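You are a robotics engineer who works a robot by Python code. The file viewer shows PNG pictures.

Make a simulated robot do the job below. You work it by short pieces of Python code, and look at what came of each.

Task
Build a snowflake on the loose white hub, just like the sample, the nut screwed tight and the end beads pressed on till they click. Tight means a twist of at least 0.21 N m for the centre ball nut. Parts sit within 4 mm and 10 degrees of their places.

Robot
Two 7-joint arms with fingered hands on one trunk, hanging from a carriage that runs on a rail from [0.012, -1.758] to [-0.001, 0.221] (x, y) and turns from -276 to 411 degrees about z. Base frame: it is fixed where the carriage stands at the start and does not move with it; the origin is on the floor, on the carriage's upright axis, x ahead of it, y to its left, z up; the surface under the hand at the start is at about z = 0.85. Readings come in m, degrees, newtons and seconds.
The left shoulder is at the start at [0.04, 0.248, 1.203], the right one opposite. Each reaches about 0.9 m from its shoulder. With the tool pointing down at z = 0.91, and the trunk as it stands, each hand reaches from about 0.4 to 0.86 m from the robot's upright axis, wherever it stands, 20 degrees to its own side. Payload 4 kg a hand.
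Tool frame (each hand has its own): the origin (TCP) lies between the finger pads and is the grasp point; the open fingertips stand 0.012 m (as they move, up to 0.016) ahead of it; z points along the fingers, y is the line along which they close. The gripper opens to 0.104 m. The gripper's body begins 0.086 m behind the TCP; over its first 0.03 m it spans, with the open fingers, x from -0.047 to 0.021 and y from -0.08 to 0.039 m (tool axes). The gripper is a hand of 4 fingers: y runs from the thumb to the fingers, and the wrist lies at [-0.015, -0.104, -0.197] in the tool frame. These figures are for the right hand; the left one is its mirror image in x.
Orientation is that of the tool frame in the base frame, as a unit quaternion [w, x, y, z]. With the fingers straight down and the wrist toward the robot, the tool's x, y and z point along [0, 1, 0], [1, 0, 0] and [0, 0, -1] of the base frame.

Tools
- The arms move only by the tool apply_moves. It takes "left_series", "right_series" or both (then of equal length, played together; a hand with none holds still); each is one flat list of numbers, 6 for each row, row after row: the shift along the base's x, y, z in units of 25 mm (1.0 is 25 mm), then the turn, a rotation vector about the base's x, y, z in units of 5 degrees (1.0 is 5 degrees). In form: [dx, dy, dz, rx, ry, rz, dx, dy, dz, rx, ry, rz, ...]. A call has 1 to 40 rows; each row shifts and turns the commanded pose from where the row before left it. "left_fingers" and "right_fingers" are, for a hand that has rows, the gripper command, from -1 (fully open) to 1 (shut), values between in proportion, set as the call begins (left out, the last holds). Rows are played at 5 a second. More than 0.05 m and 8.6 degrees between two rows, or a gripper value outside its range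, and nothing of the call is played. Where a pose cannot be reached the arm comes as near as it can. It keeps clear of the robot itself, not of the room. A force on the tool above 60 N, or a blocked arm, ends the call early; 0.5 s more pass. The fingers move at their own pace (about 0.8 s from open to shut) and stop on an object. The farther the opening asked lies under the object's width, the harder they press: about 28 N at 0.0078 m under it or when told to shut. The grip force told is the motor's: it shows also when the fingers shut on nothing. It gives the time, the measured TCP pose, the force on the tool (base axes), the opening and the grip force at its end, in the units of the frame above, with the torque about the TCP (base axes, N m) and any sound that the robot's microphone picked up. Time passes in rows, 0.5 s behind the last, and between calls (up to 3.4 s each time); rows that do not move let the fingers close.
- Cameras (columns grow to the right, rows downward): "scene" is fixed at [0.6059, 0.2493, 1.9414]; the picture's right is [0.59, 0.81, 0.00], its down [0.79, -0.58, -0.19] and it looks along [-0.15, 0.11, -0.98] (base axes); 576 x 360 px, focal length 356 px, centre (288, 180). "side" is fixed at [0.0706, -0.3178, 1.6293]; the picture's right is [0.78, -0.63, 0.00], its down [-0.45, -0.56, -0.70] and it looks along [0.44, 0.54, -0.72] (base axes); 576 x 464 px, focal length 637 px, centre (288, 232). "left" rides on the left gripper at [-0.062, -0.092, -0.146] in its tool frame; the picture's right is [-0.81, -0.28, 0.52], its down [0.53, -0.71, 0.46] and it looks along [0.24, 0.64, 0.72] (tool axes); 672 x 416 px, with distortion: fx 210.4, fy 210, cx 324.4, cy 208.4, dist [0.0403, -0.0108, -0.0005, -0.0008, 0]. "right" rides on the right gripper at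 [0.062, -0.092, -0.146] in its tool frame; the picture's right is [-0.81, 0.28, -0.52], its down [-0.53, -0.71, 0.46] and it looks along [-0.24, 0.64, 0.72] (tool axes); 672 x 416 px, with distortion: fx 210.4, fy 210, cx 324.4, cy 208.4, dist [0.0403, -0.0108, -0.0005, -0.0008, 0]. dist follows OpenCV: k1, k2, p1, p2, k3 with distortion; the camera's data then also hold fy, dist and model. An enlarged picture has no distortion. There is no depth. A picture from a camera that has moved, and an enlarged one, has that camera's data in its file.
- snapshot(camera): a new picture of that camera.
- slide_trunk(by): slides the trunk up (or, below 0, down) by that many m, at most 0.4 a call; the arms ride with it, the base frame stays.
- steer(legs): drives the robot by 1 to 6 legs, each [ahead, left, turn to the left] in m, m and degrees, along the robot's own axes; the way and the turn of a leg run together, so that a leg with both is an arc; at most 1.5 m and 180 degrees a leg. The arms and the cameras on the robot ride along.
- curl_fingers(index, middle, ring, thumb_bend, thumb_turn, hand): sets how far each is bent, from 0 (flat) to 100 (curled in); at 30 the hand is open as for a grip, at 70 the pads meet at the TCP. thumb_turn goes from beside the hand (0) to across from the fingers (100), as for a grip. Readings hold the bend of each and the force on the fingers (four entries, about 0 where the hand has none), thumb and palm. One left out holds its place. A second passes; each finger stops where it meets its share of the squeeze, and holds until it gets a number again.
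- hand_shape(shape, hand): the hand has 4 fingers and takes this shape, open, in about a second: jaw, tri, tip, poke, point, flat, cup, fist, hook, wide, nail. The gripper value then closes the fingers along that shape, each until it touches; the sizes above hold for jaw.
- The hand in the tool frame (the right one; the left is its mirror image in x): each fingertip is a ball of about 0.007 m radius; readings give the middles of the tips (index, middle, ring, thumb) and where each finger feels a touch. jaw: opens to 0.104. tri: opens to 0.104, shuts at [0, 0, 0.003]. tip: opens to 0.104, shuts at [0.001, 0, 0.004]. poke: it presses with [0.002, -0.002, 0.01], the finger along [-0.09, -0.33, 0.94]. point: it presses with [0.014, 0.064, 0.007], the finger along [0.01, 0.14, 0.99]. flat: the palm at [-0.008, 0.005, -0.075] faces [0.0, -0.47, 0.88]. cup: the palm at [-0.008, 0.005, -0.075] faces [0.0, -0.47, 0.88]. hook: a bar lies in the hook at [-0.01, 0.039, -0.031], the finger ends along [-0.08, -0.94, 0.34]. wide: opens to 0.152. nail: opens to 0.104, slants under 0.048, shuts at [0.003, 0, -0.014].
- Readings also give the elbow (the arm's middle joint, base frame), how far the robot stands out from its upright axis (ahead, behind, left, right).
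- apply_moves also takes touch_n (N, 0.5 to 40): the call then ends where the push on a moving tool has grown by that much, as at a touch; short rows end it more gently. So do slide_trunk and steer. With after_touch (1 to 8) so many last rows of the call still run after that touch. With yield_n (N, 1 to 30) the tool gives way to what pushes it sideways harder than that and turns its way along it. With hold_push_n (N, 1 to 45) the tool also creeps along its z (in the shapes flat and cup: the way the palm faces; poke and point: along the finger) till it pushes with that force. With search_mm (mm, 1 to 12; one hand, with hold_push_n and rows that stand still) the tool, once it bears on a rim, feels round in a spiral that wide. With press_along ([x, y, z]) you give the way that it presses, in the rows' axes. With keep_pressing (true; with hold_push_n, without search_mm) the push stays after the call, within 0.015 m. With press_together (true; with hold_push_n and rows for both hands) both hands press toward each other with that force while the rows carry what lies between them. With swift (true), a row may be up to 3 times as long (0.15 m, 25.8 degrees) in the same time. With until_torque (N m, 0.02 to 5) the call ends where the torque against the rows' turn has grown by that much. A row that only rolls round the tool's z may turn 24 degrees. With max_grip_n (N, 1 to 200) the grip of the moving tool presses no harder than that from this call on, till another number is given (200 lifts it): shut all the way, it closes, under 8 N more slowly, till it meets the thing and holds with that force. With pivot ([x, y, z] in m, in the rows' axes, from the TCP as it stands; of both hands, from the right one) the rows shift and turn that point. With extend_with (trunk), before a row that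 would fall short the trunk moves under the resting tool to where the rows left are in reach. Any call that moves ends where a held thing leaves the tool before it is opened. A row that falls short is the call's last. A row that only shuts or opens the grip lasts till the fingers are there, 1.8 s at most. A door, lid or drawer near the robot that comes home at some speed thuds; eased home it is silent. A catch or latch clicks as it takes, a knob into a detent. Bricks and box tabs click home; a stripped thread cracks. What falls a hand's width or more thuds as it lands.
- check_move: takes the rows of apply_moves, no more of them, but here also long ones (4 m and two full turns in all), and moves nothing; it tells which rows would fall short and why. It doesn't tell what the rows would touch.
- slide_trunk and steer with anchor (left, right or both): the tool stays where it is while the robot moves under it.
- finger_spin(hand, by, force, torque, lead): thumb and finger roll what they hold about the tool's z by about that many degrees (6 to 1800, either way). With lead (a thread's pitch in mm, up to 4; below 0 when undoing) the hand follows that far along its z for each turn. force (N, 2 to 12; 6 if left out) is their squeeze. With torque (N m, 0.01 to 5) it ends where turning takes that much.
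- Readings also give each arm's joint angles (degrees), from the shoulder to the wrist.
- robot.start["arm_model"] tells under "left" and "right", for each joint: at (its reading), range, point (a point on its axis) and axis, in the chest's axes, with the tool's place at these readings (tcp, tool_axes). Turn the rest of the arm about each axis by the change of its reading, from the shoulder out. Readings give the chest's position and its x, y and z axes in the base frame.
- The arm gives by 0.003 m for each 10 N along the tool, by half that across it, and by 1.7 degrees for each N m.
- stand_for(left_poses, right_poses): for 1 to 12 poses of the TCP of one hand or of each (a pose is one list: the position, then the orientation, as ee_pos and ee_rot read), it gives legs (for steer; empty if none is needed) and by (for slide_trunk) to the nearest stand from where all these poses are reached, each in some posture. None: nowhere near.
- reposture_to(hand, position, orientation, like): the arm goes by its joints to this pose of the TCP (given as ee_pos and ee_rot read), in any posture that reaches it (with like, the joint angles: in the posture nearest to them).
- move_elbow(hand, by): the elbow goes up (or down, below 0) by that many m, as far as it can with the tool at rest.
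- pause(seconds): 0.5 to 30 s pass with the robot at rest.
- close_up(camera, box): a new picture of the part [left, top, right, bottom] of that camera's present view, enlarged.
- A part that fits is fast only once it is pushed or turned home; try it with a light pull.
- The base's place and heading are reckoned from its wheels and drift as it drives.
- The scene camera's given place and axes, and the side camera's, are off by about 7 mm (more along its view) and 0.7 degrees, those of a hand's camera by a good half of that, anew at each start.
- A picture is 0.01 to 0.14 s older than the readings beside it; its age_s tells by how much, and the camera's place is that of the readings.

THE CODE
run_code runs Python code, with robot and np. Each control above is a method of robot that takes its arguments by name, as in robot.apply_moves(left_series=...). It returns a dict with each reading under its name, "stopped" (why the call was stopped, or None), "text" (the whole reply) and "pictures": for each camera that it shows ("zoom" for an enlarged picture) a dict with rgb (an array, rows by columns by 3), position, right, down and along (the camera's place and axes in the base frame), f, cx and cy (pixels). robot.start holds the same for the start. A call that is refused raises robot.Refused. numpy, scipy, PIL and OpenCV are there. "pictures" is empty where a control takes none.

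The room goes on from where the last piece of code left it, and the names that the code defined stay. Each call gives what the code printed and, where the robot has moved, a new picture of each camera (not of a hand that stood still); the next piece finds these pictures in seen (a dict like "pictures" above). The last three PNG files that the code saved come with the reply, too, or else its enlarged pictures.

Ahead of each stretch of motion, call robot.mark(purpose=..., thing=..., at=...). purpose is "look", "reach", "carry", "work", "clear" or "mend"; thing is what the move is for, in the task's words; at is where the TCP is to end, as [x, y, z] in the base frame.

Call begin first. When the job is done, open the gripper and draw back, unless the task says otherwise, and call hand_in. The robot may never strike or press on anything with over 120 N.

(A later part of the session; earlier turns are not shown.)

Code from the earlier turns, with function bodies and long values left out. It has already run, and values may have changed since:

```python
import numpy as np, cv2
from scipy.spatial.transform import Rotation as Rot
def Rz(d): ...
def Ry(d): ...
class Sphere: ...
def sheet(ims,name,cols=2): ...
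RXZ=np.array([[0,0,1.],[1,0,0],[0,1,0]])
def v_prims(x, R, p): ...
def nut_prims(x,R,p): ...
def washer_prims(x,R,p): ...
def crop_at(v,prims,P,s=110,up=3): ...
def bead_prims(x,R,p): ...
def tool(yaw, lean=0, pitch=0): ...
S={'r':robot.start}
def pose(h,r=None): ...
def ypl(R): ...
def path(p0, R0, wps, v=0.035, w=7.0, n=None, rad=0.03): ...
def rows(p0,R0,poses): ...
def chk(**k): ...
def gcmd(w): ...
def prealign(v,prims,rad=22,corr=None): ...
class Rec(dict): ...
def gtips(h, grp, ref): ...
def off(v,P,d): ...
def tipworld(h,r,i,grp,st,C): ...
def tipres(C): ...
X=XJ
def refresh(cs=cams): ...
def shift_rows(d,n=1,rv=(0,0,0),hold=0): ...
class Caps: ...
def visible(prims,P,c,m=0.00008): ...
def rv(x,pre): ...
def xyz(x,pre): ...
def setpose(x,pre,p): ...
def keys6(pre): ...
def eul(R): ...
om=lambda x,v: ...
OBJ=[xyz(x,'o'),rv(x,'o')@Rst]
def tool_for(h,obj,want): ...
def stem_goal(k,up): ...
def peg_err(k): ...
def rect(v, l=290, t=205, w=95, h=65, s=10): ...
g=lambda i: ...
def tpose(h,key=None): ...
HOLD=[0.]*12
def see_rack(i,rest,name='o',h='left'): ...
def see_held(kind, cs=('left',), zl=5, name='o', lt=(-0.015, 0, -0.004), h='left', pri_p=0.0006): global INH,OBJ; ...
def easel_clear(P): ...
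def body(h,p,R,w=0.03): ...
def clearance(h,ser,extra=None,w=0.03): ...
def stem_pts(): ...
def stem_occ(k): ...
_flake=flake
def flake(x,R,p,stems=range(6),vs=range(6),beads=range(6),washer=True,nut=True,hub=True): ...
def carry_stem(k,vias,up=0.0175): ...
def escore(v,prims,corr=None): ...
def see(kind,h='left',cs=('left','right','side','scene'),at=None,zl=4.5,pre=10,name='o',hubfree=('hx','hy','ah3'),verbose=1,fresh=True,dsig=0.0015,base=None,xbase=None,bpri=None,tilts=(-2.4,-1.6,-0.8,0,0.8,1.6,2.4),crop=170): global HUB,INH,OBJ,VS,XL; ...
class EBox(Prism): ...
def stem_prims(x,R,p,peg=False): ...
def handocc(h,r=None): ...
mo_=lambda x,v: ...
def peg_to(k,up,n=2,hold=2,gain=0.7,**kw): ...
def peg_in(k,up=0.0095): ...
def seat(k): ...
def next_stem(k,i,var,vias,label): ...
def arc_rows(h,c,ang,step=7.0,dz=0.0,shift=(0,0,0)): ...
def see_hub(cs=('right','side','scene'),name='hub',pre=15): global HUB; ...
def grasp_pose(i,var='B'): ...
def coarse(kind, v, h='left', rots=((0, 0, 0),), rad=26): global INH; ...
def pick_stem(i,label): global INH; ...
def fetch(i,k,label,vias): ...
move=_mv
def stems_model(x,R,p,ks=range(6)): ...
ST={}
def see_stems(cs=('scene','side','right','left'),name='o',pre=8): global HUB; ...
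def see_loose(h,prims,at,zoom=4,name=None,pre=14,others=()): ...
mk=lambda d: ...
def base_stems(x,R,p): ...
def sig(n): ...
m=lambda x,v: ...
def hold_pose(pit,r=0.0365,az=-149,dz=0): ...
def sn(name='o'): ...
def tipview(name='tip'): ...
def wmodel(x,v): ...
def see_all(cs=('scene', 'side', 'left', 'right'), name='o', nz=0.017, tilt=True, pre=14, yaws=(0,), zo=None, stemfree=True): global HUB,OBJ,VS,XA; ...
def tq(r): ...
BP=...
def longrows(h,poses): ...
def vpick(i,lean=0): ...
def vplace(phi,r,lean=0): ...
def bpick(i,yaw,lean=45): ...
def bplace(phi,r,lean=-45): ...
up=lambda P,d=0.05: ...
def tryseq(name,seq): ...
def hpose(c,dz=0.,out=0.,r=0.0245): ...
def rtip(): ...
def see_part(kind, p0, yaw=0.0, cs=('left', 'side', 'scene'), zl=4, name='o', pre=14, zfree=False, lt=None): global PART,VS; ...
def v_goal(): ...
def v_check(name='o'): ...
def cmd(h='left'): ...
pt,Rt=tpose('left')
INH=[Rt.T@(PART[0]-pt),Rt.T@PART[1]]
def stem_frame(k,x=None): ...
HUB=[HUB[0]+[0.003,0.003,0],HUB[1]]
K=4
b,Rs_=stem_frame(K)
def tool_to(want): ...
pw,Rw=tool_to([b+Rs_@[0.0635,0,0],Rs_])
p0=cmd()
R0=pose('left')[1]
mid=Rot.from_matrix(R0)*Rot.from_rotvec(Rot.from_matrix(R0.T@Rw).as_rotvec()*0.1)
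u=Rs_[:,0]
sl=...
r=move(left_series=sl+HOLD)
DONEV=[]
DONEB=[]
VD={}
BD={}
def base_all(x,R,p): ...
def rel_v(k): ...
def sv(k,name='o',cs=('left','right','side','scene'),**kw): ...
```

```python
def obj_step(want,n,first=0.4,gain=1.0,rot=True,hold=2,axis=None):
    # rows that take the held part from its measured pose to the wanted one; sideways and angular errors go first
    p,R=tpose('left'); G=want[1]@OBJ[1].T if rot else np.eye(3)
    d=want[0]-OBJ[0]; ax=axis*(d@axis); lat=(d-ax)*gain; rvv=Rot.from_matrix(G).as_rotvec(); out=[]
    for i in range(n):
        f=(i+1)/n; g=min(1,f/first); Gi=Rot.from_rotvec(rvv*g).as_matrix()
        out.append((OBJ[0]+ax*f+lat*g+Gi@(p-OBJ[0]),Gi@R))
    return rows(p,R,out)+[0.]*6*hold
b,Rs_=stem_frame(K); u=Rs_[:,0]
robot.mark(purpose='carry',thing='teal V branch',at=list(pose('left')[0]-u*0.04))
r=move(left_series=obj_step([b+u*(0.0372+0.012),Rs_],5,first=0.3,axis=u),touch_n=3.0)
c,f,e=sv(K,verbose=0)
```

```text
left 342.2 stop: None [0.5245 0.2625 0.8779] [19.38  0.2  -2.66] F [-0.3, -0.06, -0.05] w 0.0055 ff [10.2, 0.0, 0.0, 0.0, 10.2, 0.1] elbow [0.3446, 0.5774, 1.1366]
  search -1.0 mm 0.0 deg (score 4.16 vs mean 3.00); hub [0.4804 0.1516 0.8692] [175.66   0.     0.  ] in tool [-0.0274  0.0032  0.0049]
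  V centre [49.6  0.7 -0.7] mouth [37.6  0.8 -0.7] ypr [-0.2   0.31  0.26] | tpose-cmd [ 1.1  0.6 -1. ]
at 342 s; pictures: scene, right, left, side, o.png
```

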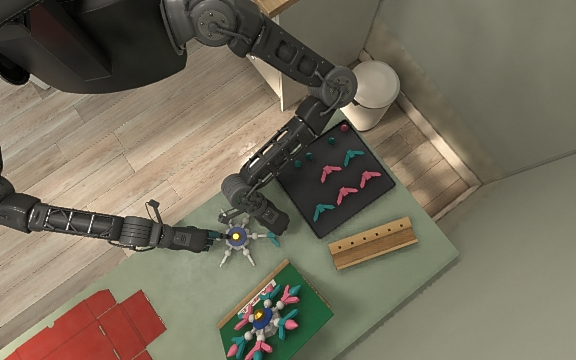

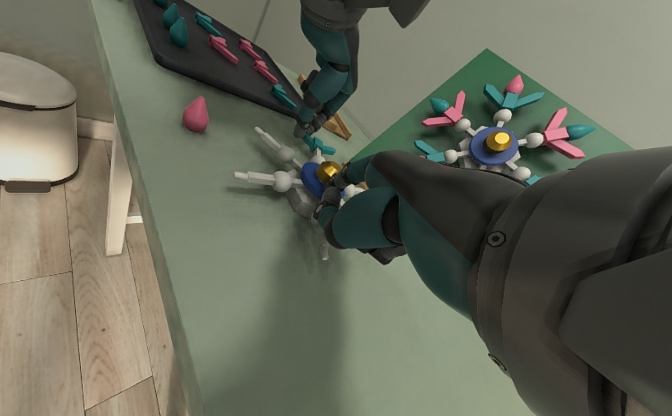

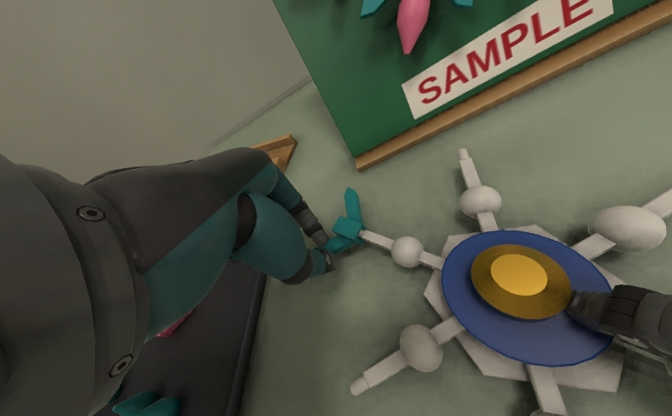

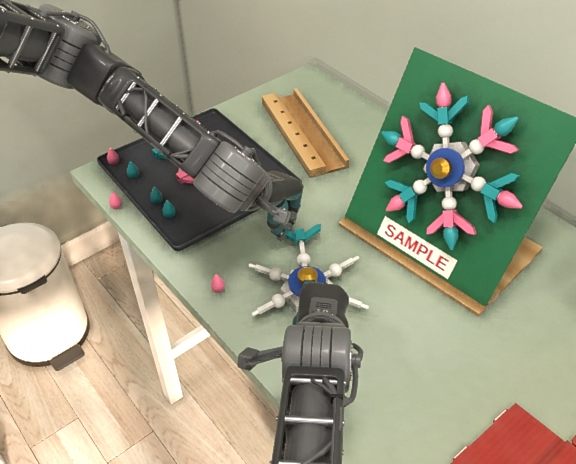

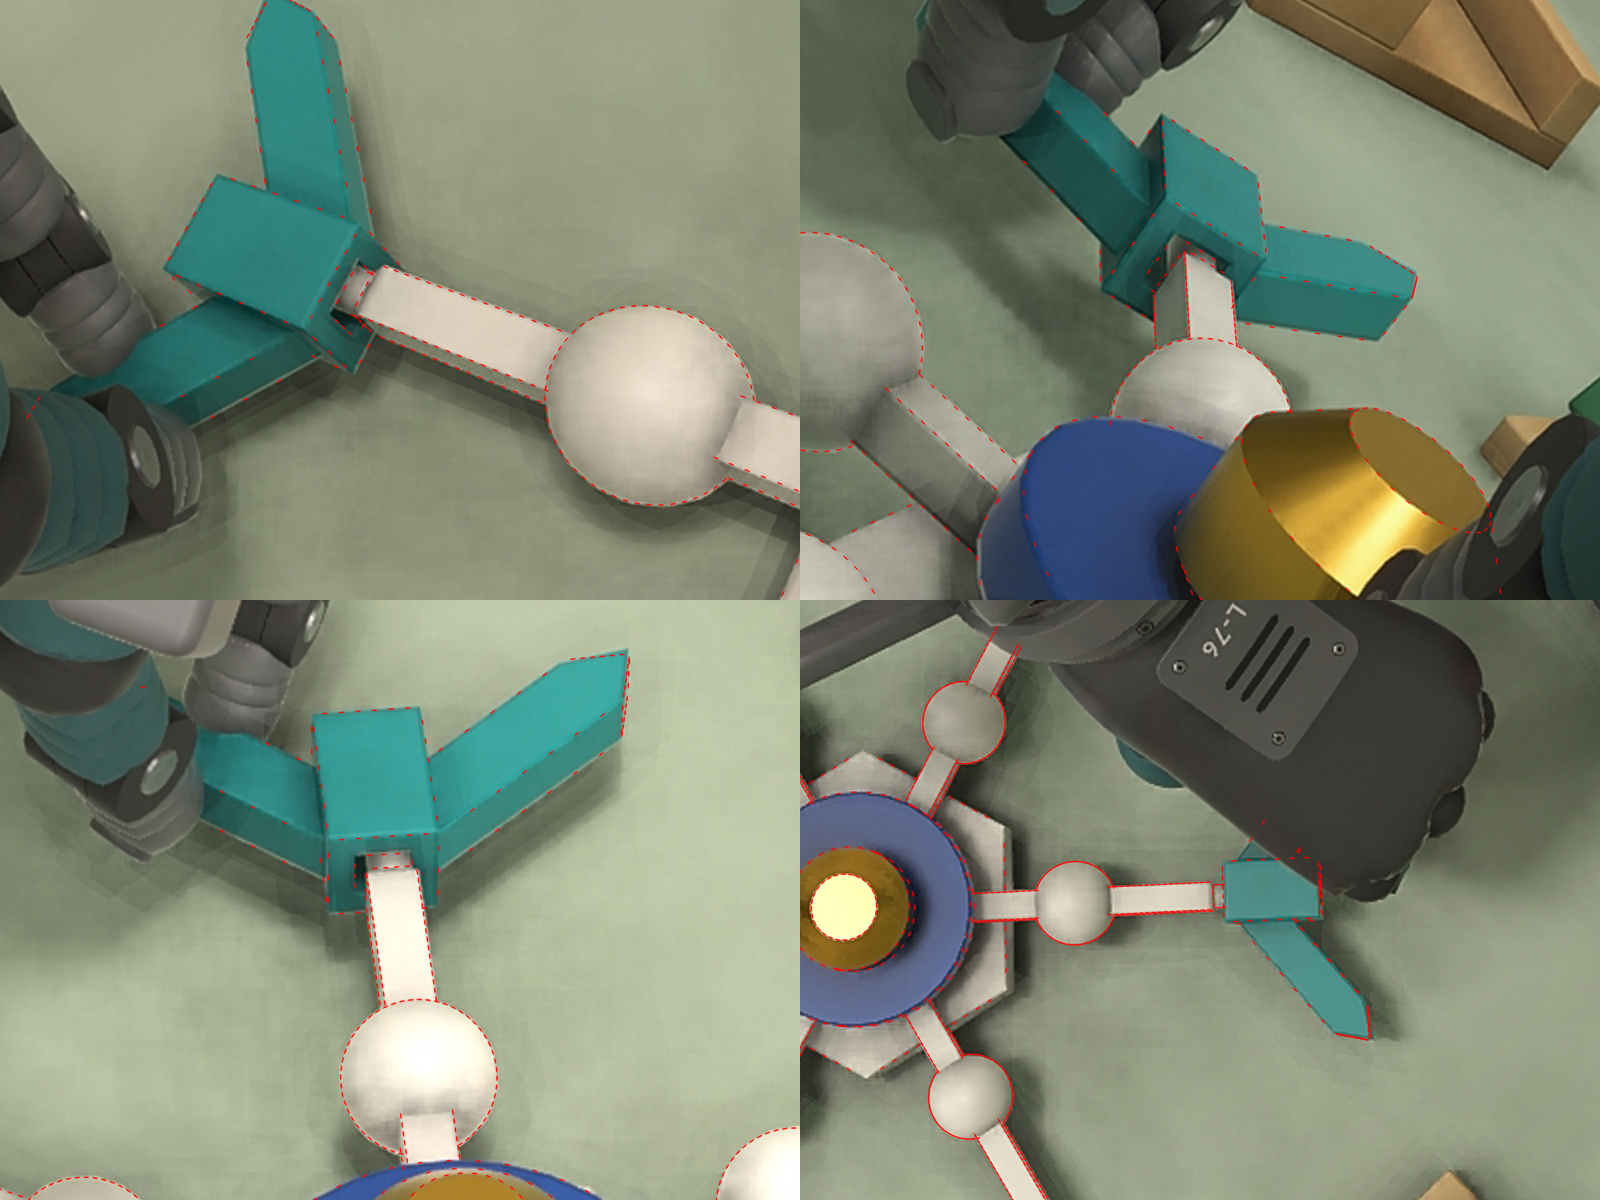

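```python
b,Rs_=stem_frame(K); u=Rs_[:,0]
r=move(left_series=obj_step([b+u*(0.0325+0.012),Rs_],5,first=0.3,gain=0.8,rot=False,axis=u),touch_n=2.6)
c,f,e=sv(K,verbose=0)
```

```text
left 343.8 stop: None [0.5216 0.2555 0.8805] [19.38  0.2  -2.66] F [-0.16, 0.06, -0.46] w 0.0055 ff [10.3, 0.1, 0.1, 0.0, 10.1, 0.0] elbow [0.3451, 0.5739, 1.1346]
  search 1.2 mm 0.0 deg (score 4.16 vs mean 3.05); hub [0.4803 0.1515 0.8692] [175.66   0.     0.  ] in tool [-0.0266  0.0036  0.0063]
  V centre [43.9 -0.3  0.3] mouth [31.9 -0.2  0.1] ypr [-0.38 -0.86  1.56] | tpose-cmd [ 0.8 -1.2  0.9]
at 344 s; pictures: scene, right, left, side, o.png
```

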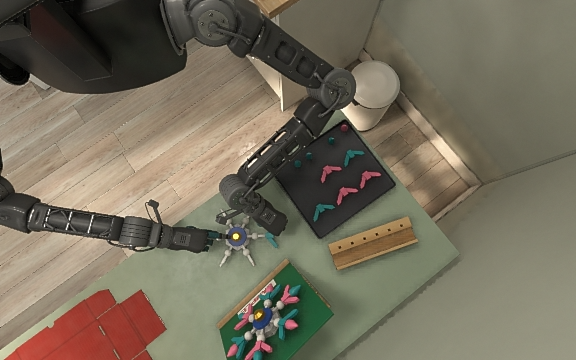

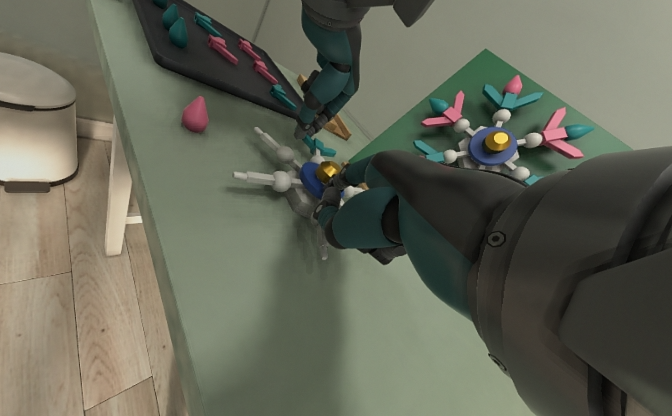

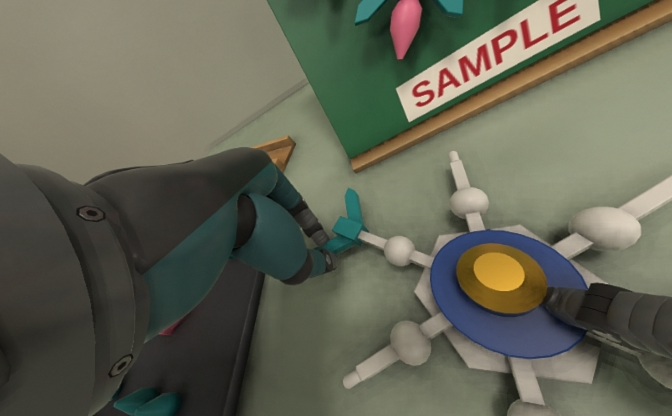

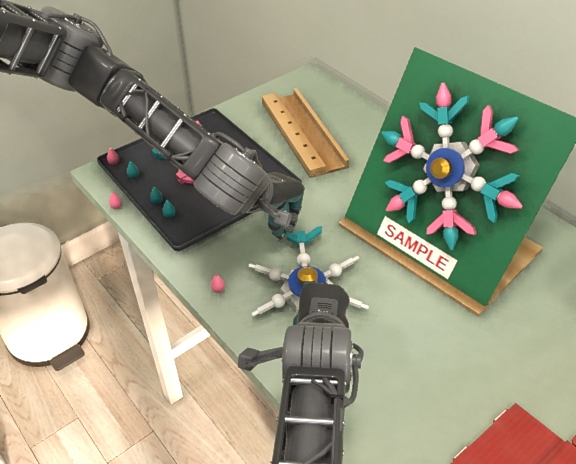

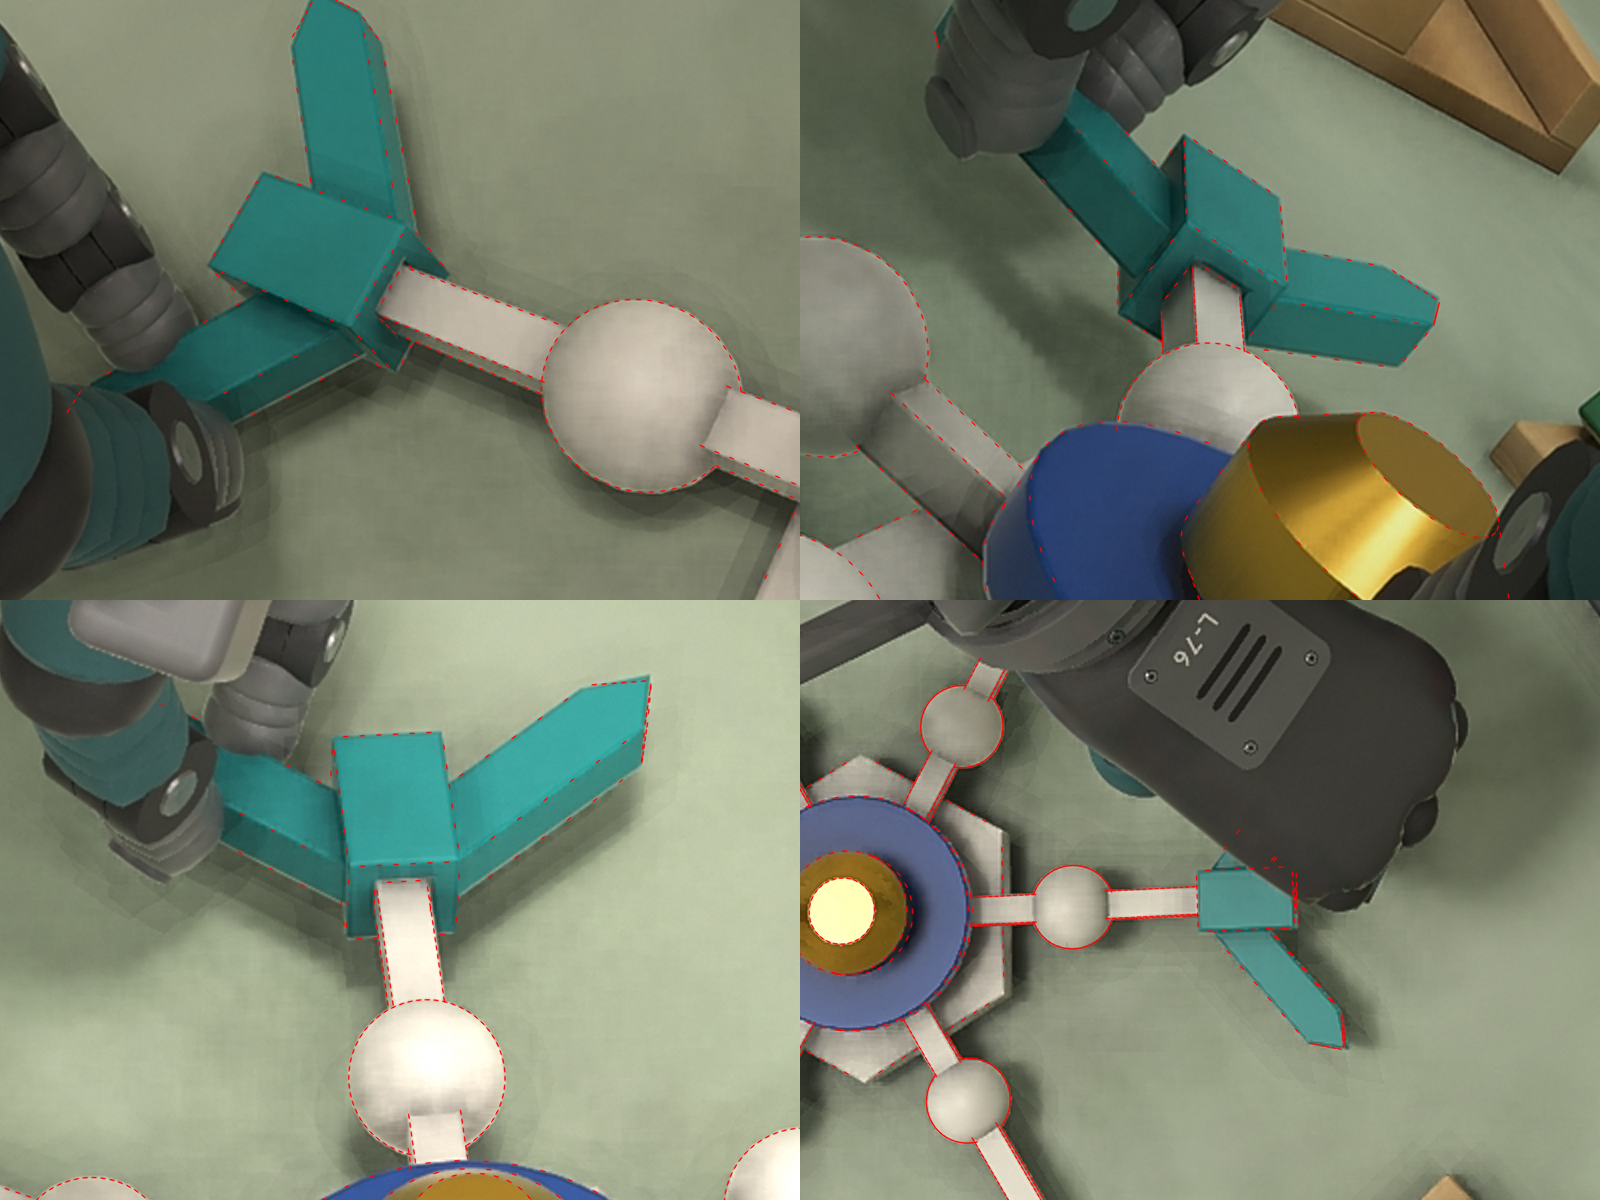

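```python
b,Rs_=stem_frame(K); u=Rs_[:,0]
dd=(c[0]-0.0220)
r=move(left_series=shift_rows(-u*(dd-0.003)+[0,0,-0.0004],4)+shift_rows(-u*0.003,2,hold=2),touch_n=3.0)
c,f,e=sv(K,verbose=0)
```

```text
left 345.6 stop: None [0.509  0.2398 0.8782] [19.38  0.2  -2.66] F [-0.25, -0.39, -0.14] w 0.0055 ff [10.3, 0.0, 0.0, 0.0, 10.2, 0.0] elbow [0.3478, 0.5594, 1.1281]
  search -2.0 mm 0.8 deg (score 4.10 vs mean 2.84); hub [0.4802 0.1516 0.8692] [175.98   0.     0.  ] in tool [-0.0278  0.0037  0.0033]
  V centre [23.2  0.3  0.3] mouth [11.2  0.3  0.4] ypr [-0.37  0.51  0.49] | tpose-cmd [ 0.3  1.7 -1.7]
at 346 s; pictures: scene, right, left, side, o.png
```

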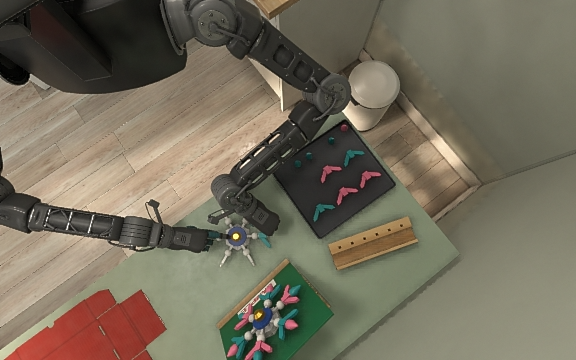

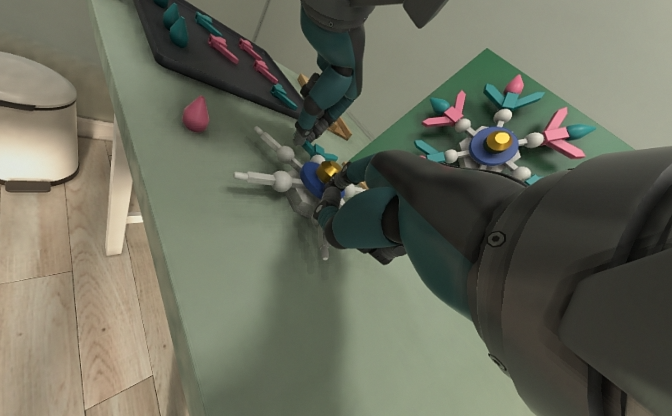

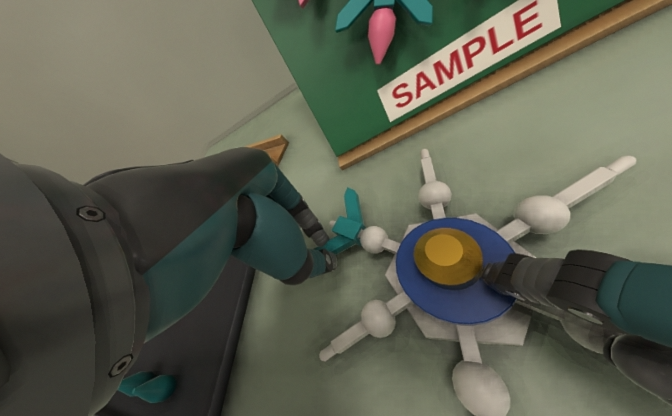

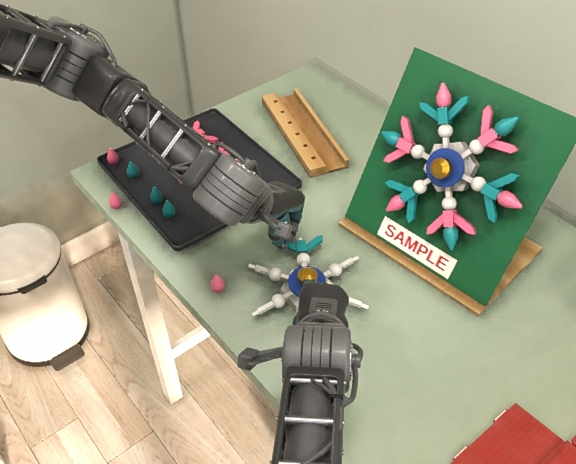

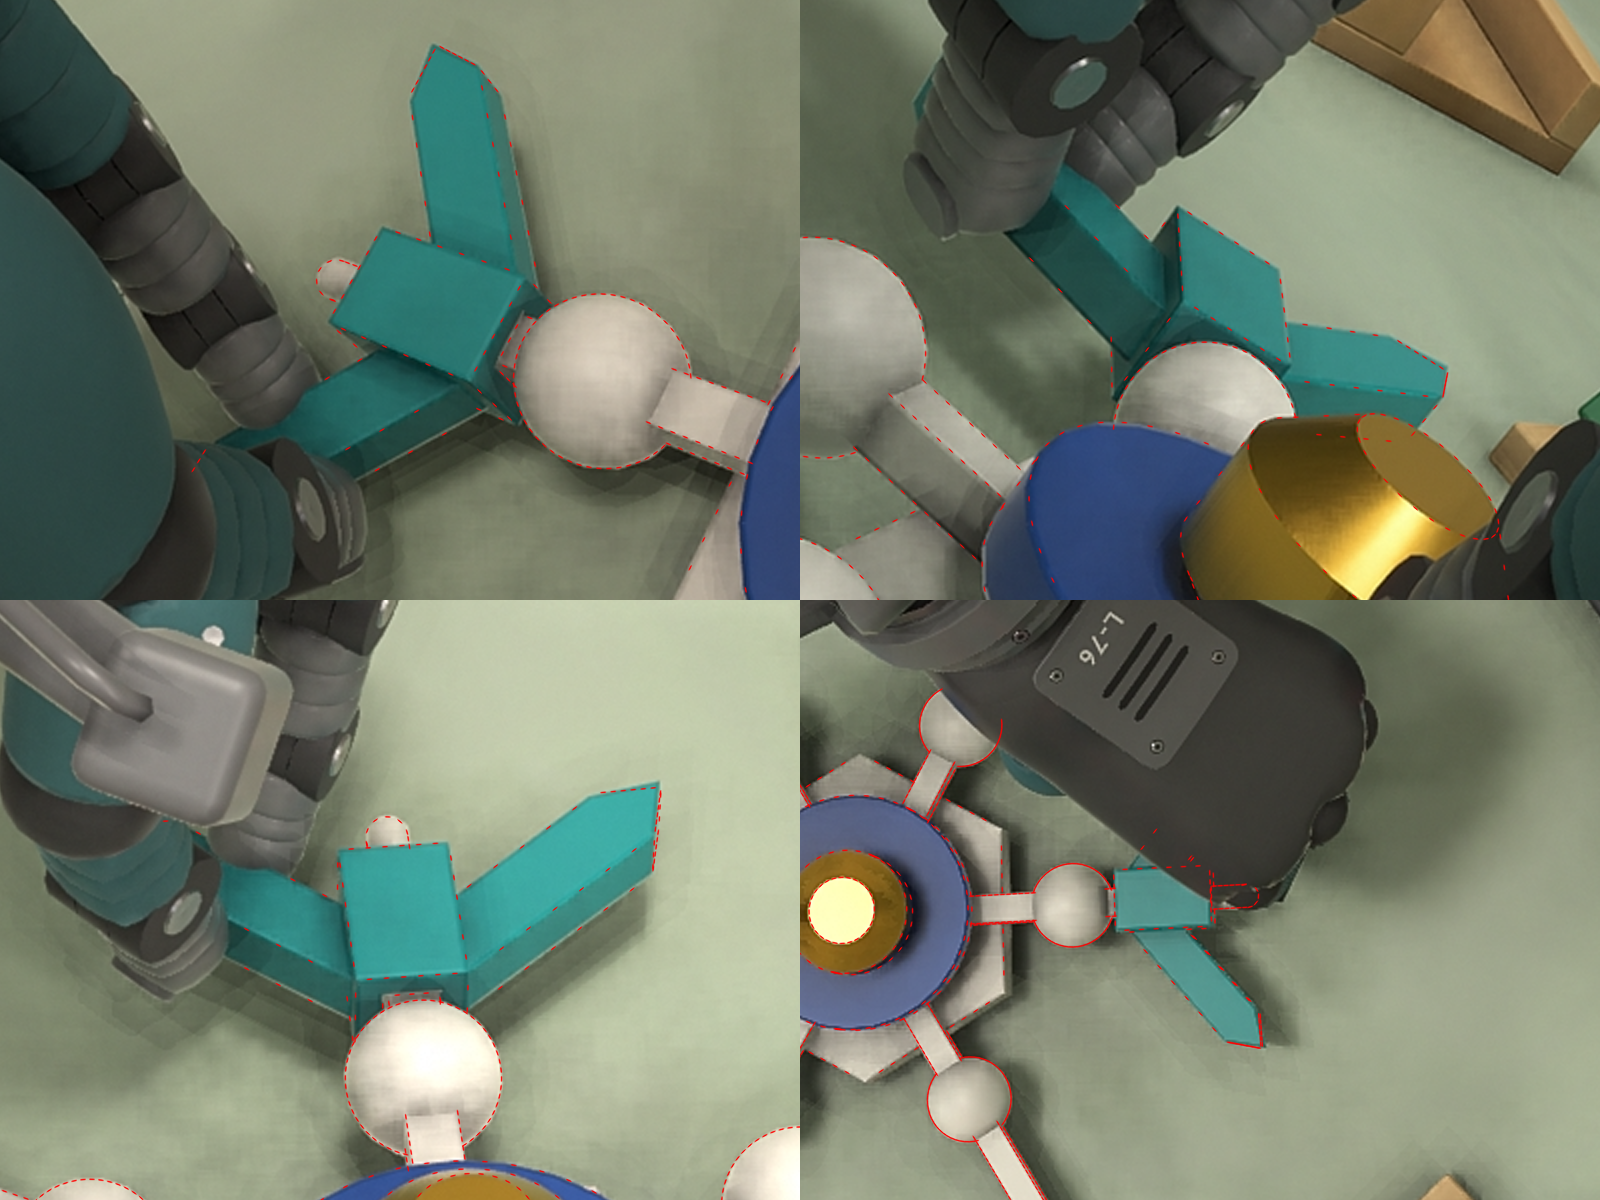

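```python
r=move(left_series=shift_rows(-u*0.0018,2,hold=1),touch_n=3.0)
c,f,e=sv(K,verbose=0,name=None)
DONEV.append(K); VD[K]=c[0]
BT=np.array([-0.0007,0.0002,0.0036]); HB=0.0125
def b_tool(base,yaw,lean=45):
    R=tool(yaw,lean); return np.array(base)+[0,0,HB]-R@BT,R
def slerp(Ra,Rb,f): return (Rot.from_rotvec(Rot.from_matrix(Rb@Ra.T).as_rotvec()*f)*Rot.from_matrix(Ra)).as_matrix()
pb,Rb=b_tool(BP[0],-70)
p0=cmd(); R0=pose('left')[1]
sl=HOLD[:6]+rows(p0,R0,path(p0,R0,[(p0+[0,0,0.04],R0),((p0+pb)/2+[0,0.01,0.06],slerp(R0,Rb,0.5)),(pb+[0,0,0.032],Rb)],v=0.03,w=8.0,rad=0.02))
print(len(sl)//6); chk(left_series=sl)
b,Rs_=stem_frame(K)
pp=b+Rs_@[0.035+HB,0,0]; Rp=tool(eul(Rs_)[0]-90,-45)
tryseq('cycle',[up(pose('left')),((p0+pb)/2+[0,0.01,0.06],slerp(R0,Rb,0.5)),(pb+[0,0,0.032],Rb),(pb,Rb),(pb+[0,0,0.05],Rb),(pp+u*0.04+[0,0,0.02],Rp),(pp,Rp)]+[(HUB[0]+Rz(a)@(pp-HUB[0]),Rz(a)@Rp) for a in (20,40,60)]);
```

```text
left 346.7 stop: None [0.5088 0.2369 0.8783] [19.38  0.2  -2.66] F [-0.3, 0.7, -0.1] w 0.0055 ff [10.4, 0.0, 0.0, 0.1, 10.0, 0.0] elbow [0.3461, 0.5575, 1.1237]
  search 0.4 mm 0.0 deg (score 4.19 vs mean 3.12); hub [0.4804 0.1519 0.8692] [176.04   0.     0.  ] in tool [-0.026   0.0038  0.0037]
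  V centre [21.3 -0.   0.3] mouth [ 9.3 -0.1  0.2] ypr [ 0.27 -0.07  1.76] | tpose-cmd [ 0.9 -0.1 -1.4]
16
 check: every row is in reach
left fingertips at the last pose, as now bent (base frame): [[0.382, 0.239, 0.896], [0.344, 0.237, 0.947], [0.348, 0.242, 0.964], [0.375, 0.258, 0.897]]
cycle -> every row is in reach
at 347 s; pictures: scene, right, side, 946_zoom.png, 947_zoom.png, 948_zoom.png
```

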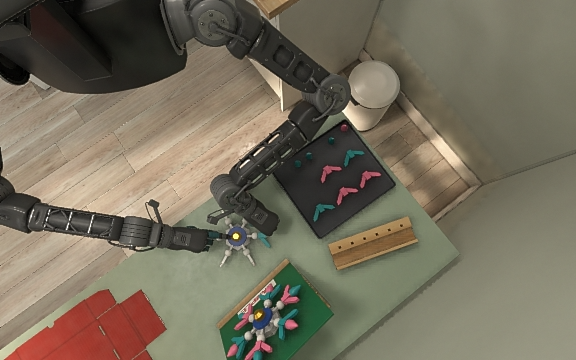

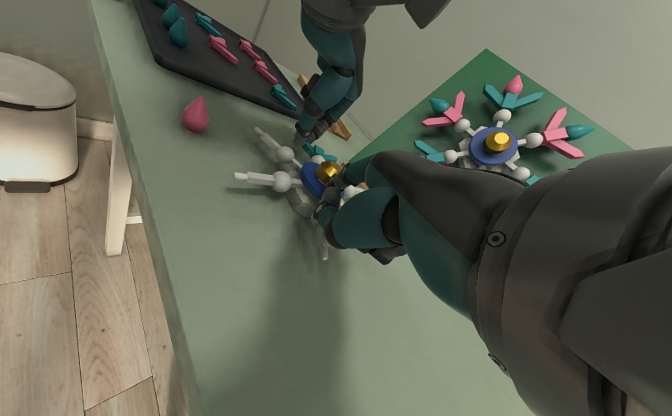

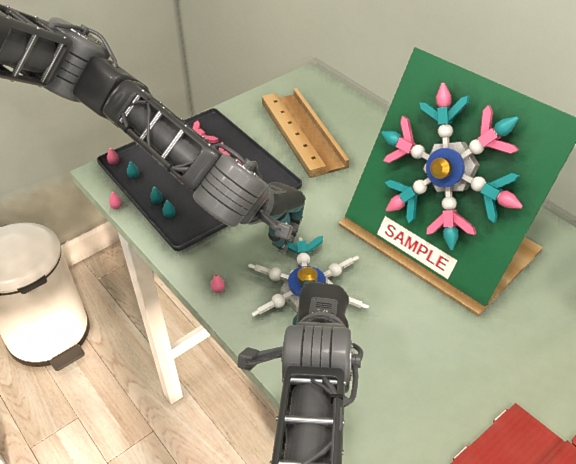

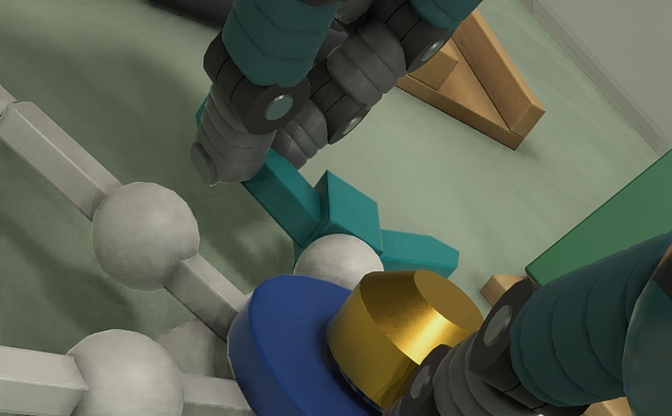

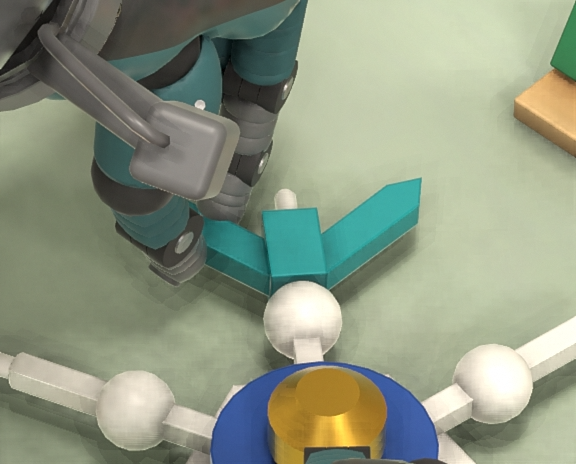

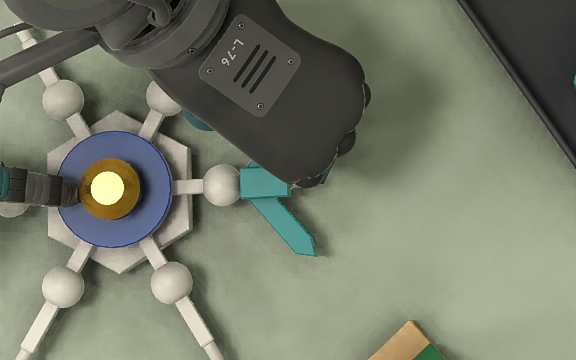

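```python
robot.mark(purpose='reach',thing='pink end bead',at=list(pb))
r=move(left_series=sl+HOLD,left_fingers=gcmd(0.019))
print(r['left_joint angles'])
see_part('bead',BP[0],0,cs=('left','side','scene'),zl=4)
print('tpose-cmd',tpose('left')[0]-cmd())
```

```text
left 351.1 stop: None [0.3785 0.2478 0.9002] [-70.14  44.89  -0.1 ] F [-0.14, 0.15, -0.27] w 0.0173 ff [0.1, 0.0, 0.1, 0.0, 0.0, 0.0] elbow [0.3442, 0.6086, 1.1672]
[35.4, 61.2, -102.4, 137.6, -31.7, -78.9, 42.4]
 views: le:80/0.22 si:28/0.1 sc:53/0.17
  ox=378.46(0.15), oy=246.64(0.16)
  part [0.3785 0.2466 0.8512] 0.0 tool err [0.0009 0.0001 0.0012]
tpose-cmd [0.0029 0.0018 0.0027]
at 351 s; pictures: scene, left, side, o.png
```

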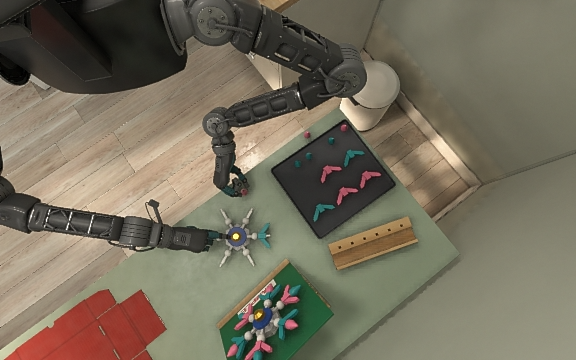

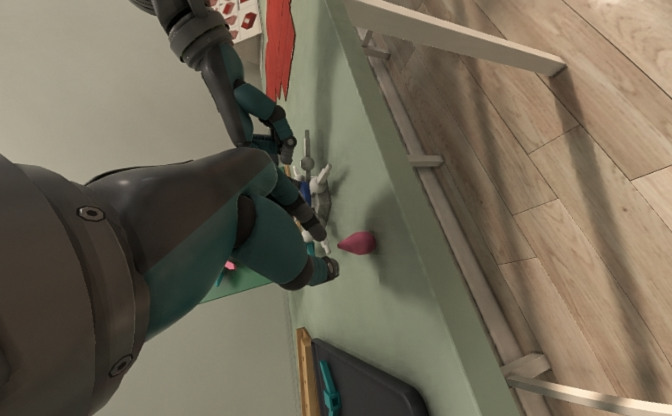

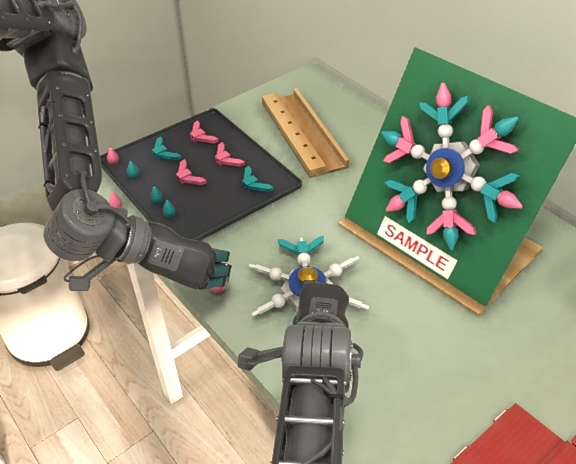

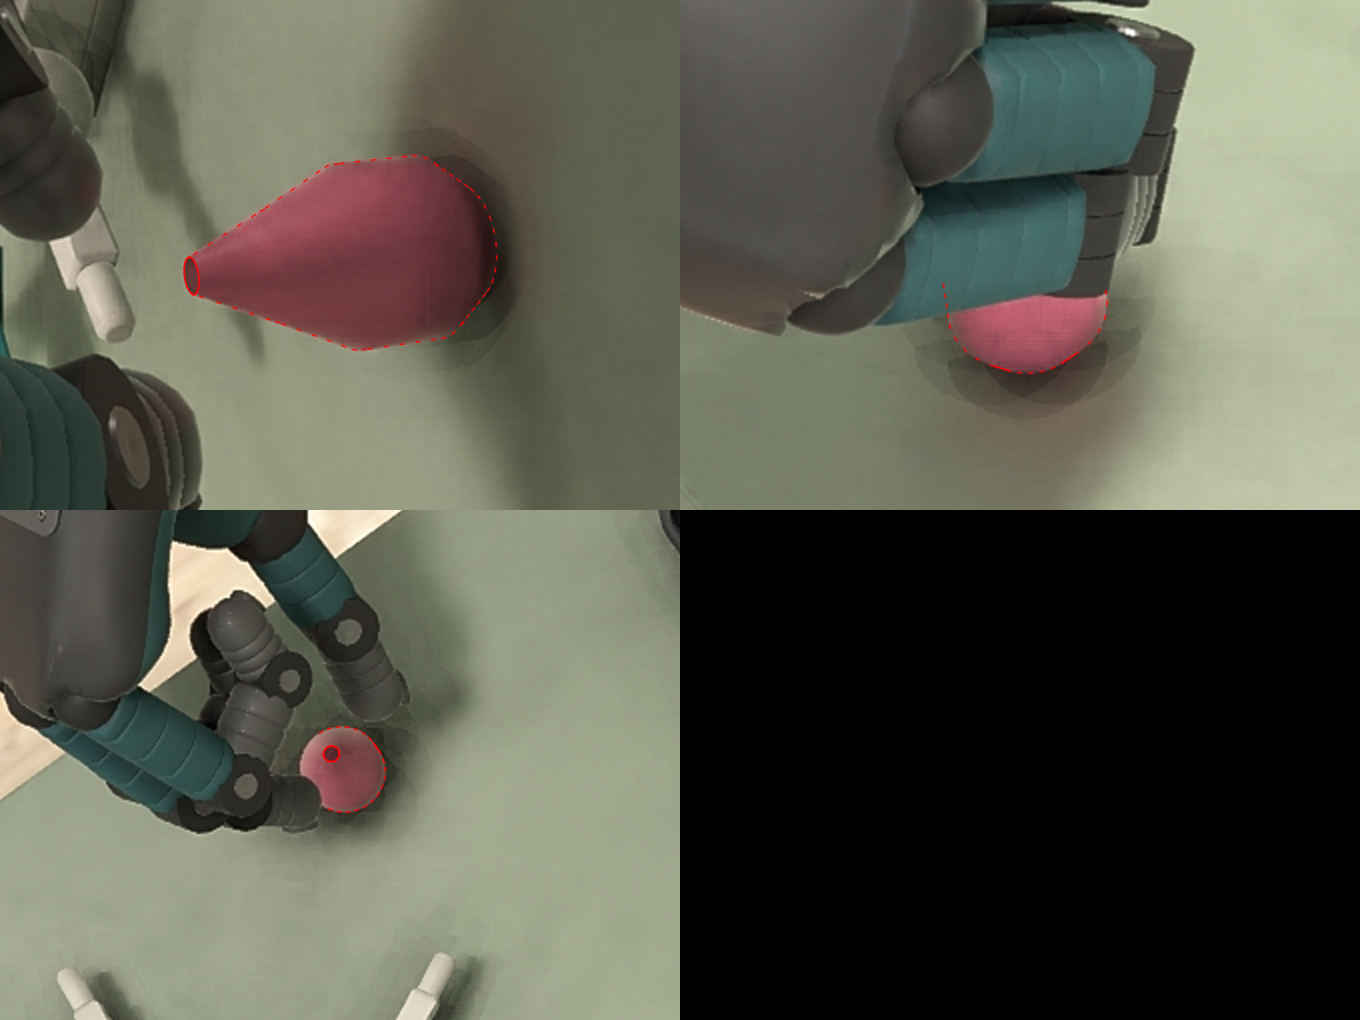

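```python
def b_check(name='o',cs=('left','side','scene')):
    see_part('bead',PART[0],0,cs=cs,zl=4,name=None,pre=8)
    pt,Rt=tpose('left'); e=Rt.T@(PART[0]+[0,0,HB]-pt)-BT; d=Rt@e; yv=Rt[:,1]; xv=np.cross(yv,[0,0,1.])
    print('  bead off pinch: across %.1f along-y %.1f up %.1f mm'%(d@xv*1000,d@yv*1000,d[2]*1000),'| tpose-cmd',np.round((pt-cmd())*1000,1))
    tips=[Sphere(pt+Rt@(np.array(S['r']['left_fingertips'][i])+[-0.0007,0,0]),0.0062,30) for i in (0,3)]
    if name: sheet([crop_at(v,bead_prims(X,np.eye(3),PART[0])+tips,PART[0]+[0,0,HB],s=130,up=2) for v in VS],name,3)
    return d,xv,yv
pb,Rb=b_tool(PART[0],-70)
pt,Rt=tpose('left'); base=0.7*pt+0.3*cmd(); d=pb-base; print(d)
sl=rows(pt,Rt,[(pt+np.r_[d[:2]*min(1,3*f),d[2]*f],Rt) for f in (0.1,0.3,0.55,0.8,0.95,1.0)])
r=move(left_series=sl+HOLD,left_fingers=gcmd(0.030))
print(r['left_fingertips'][0],r['left_fingertips'][3])
d,xv,yv=b_check()
```

```text
[-0.0021 -0.0012 -0.0339]
left 353.2 stop: None [0.3751 0.2438 0.8661] [-70.25  44.83  -0.18] F [-0.25, 0.39, -0.41] w 0.027 ff [0.0, 0.0, 0.0, 0.0, 0.0, 0.1] elbow [0.3447, 0.5976, 1.1562]
[0.0005, 0.0219, 0.0042] [0.0002, -0.0233, 0.0034]
 views: le:43/0.37 si:0/None sc:60/0.23
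  ox=378.54(0.22), oy=246.65(0.20)
  part [0.3785 0.2466 0.8512] 0.0 tool err [-0.     -0.0003  0.0012]
  bead off pinch: across -2.3 along-y -2.0 up -0.5 mm | tpose-cmd [ 0.6 -1.3  2.4]
at 353 s; pictures: scene, left, side, o.png
```

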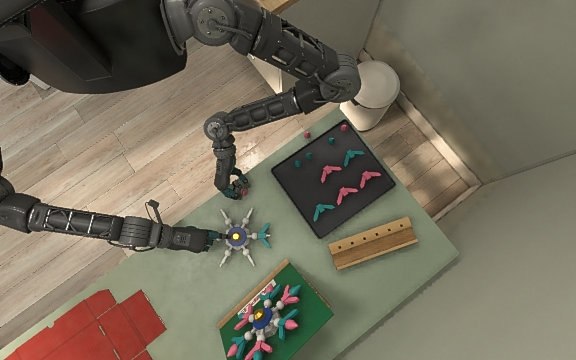

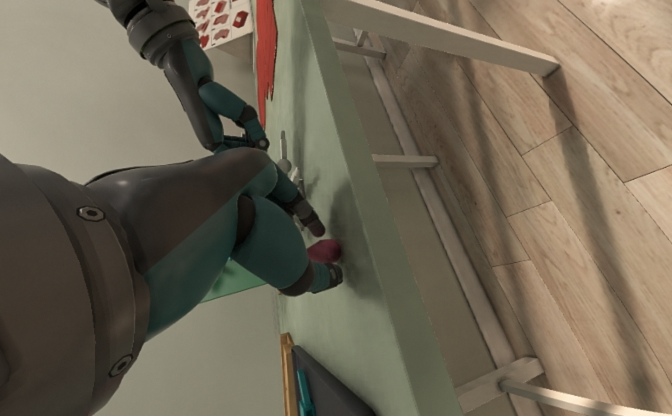

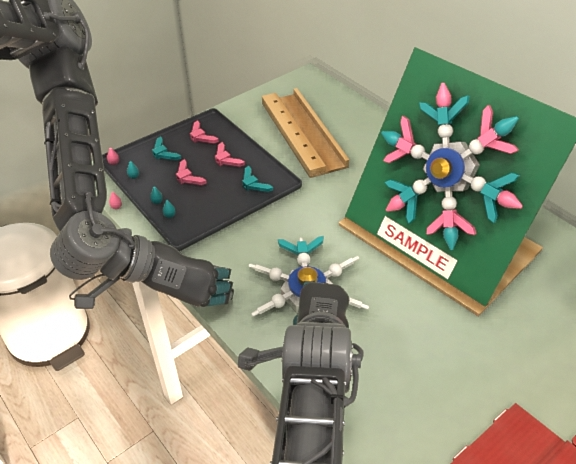

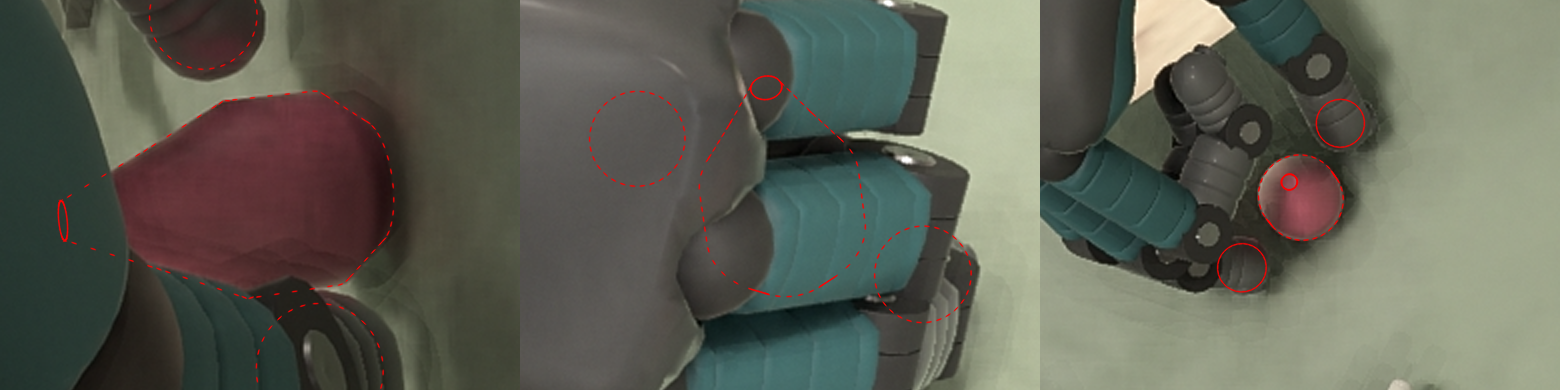

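```python
r=move(left_series=shift_rows(d*0.65,1,hold=2))
d,xv,yv=b_check(cs=('left','scene'))
```

```text
left 354.2 stop: None [0.3764 0.2467 0.8649] [-69.99  44.88  -0.16] F [-0.12, 0.14, 0.1] w 0.027 ff [0.1, 0.0, 0.1, 0.0, 0.1, 0.1] elbow [0.3408, 0.601, 1.1573]
 views: le:49/0.3 sc:36/0.23
  ox=378.36(0.24), oy=246.60(0.22)
  part [0.3784 0.2466 0.8512] 0.0 tool err [0.0014 0.0005 0.0006]
  bead off pinch: across 1.7 along-y 0.5 up 1.2 mm | tpose-cmd [2.4 0.6 1. ]
at 354 s; pictures: scene, right, side, o.png
```

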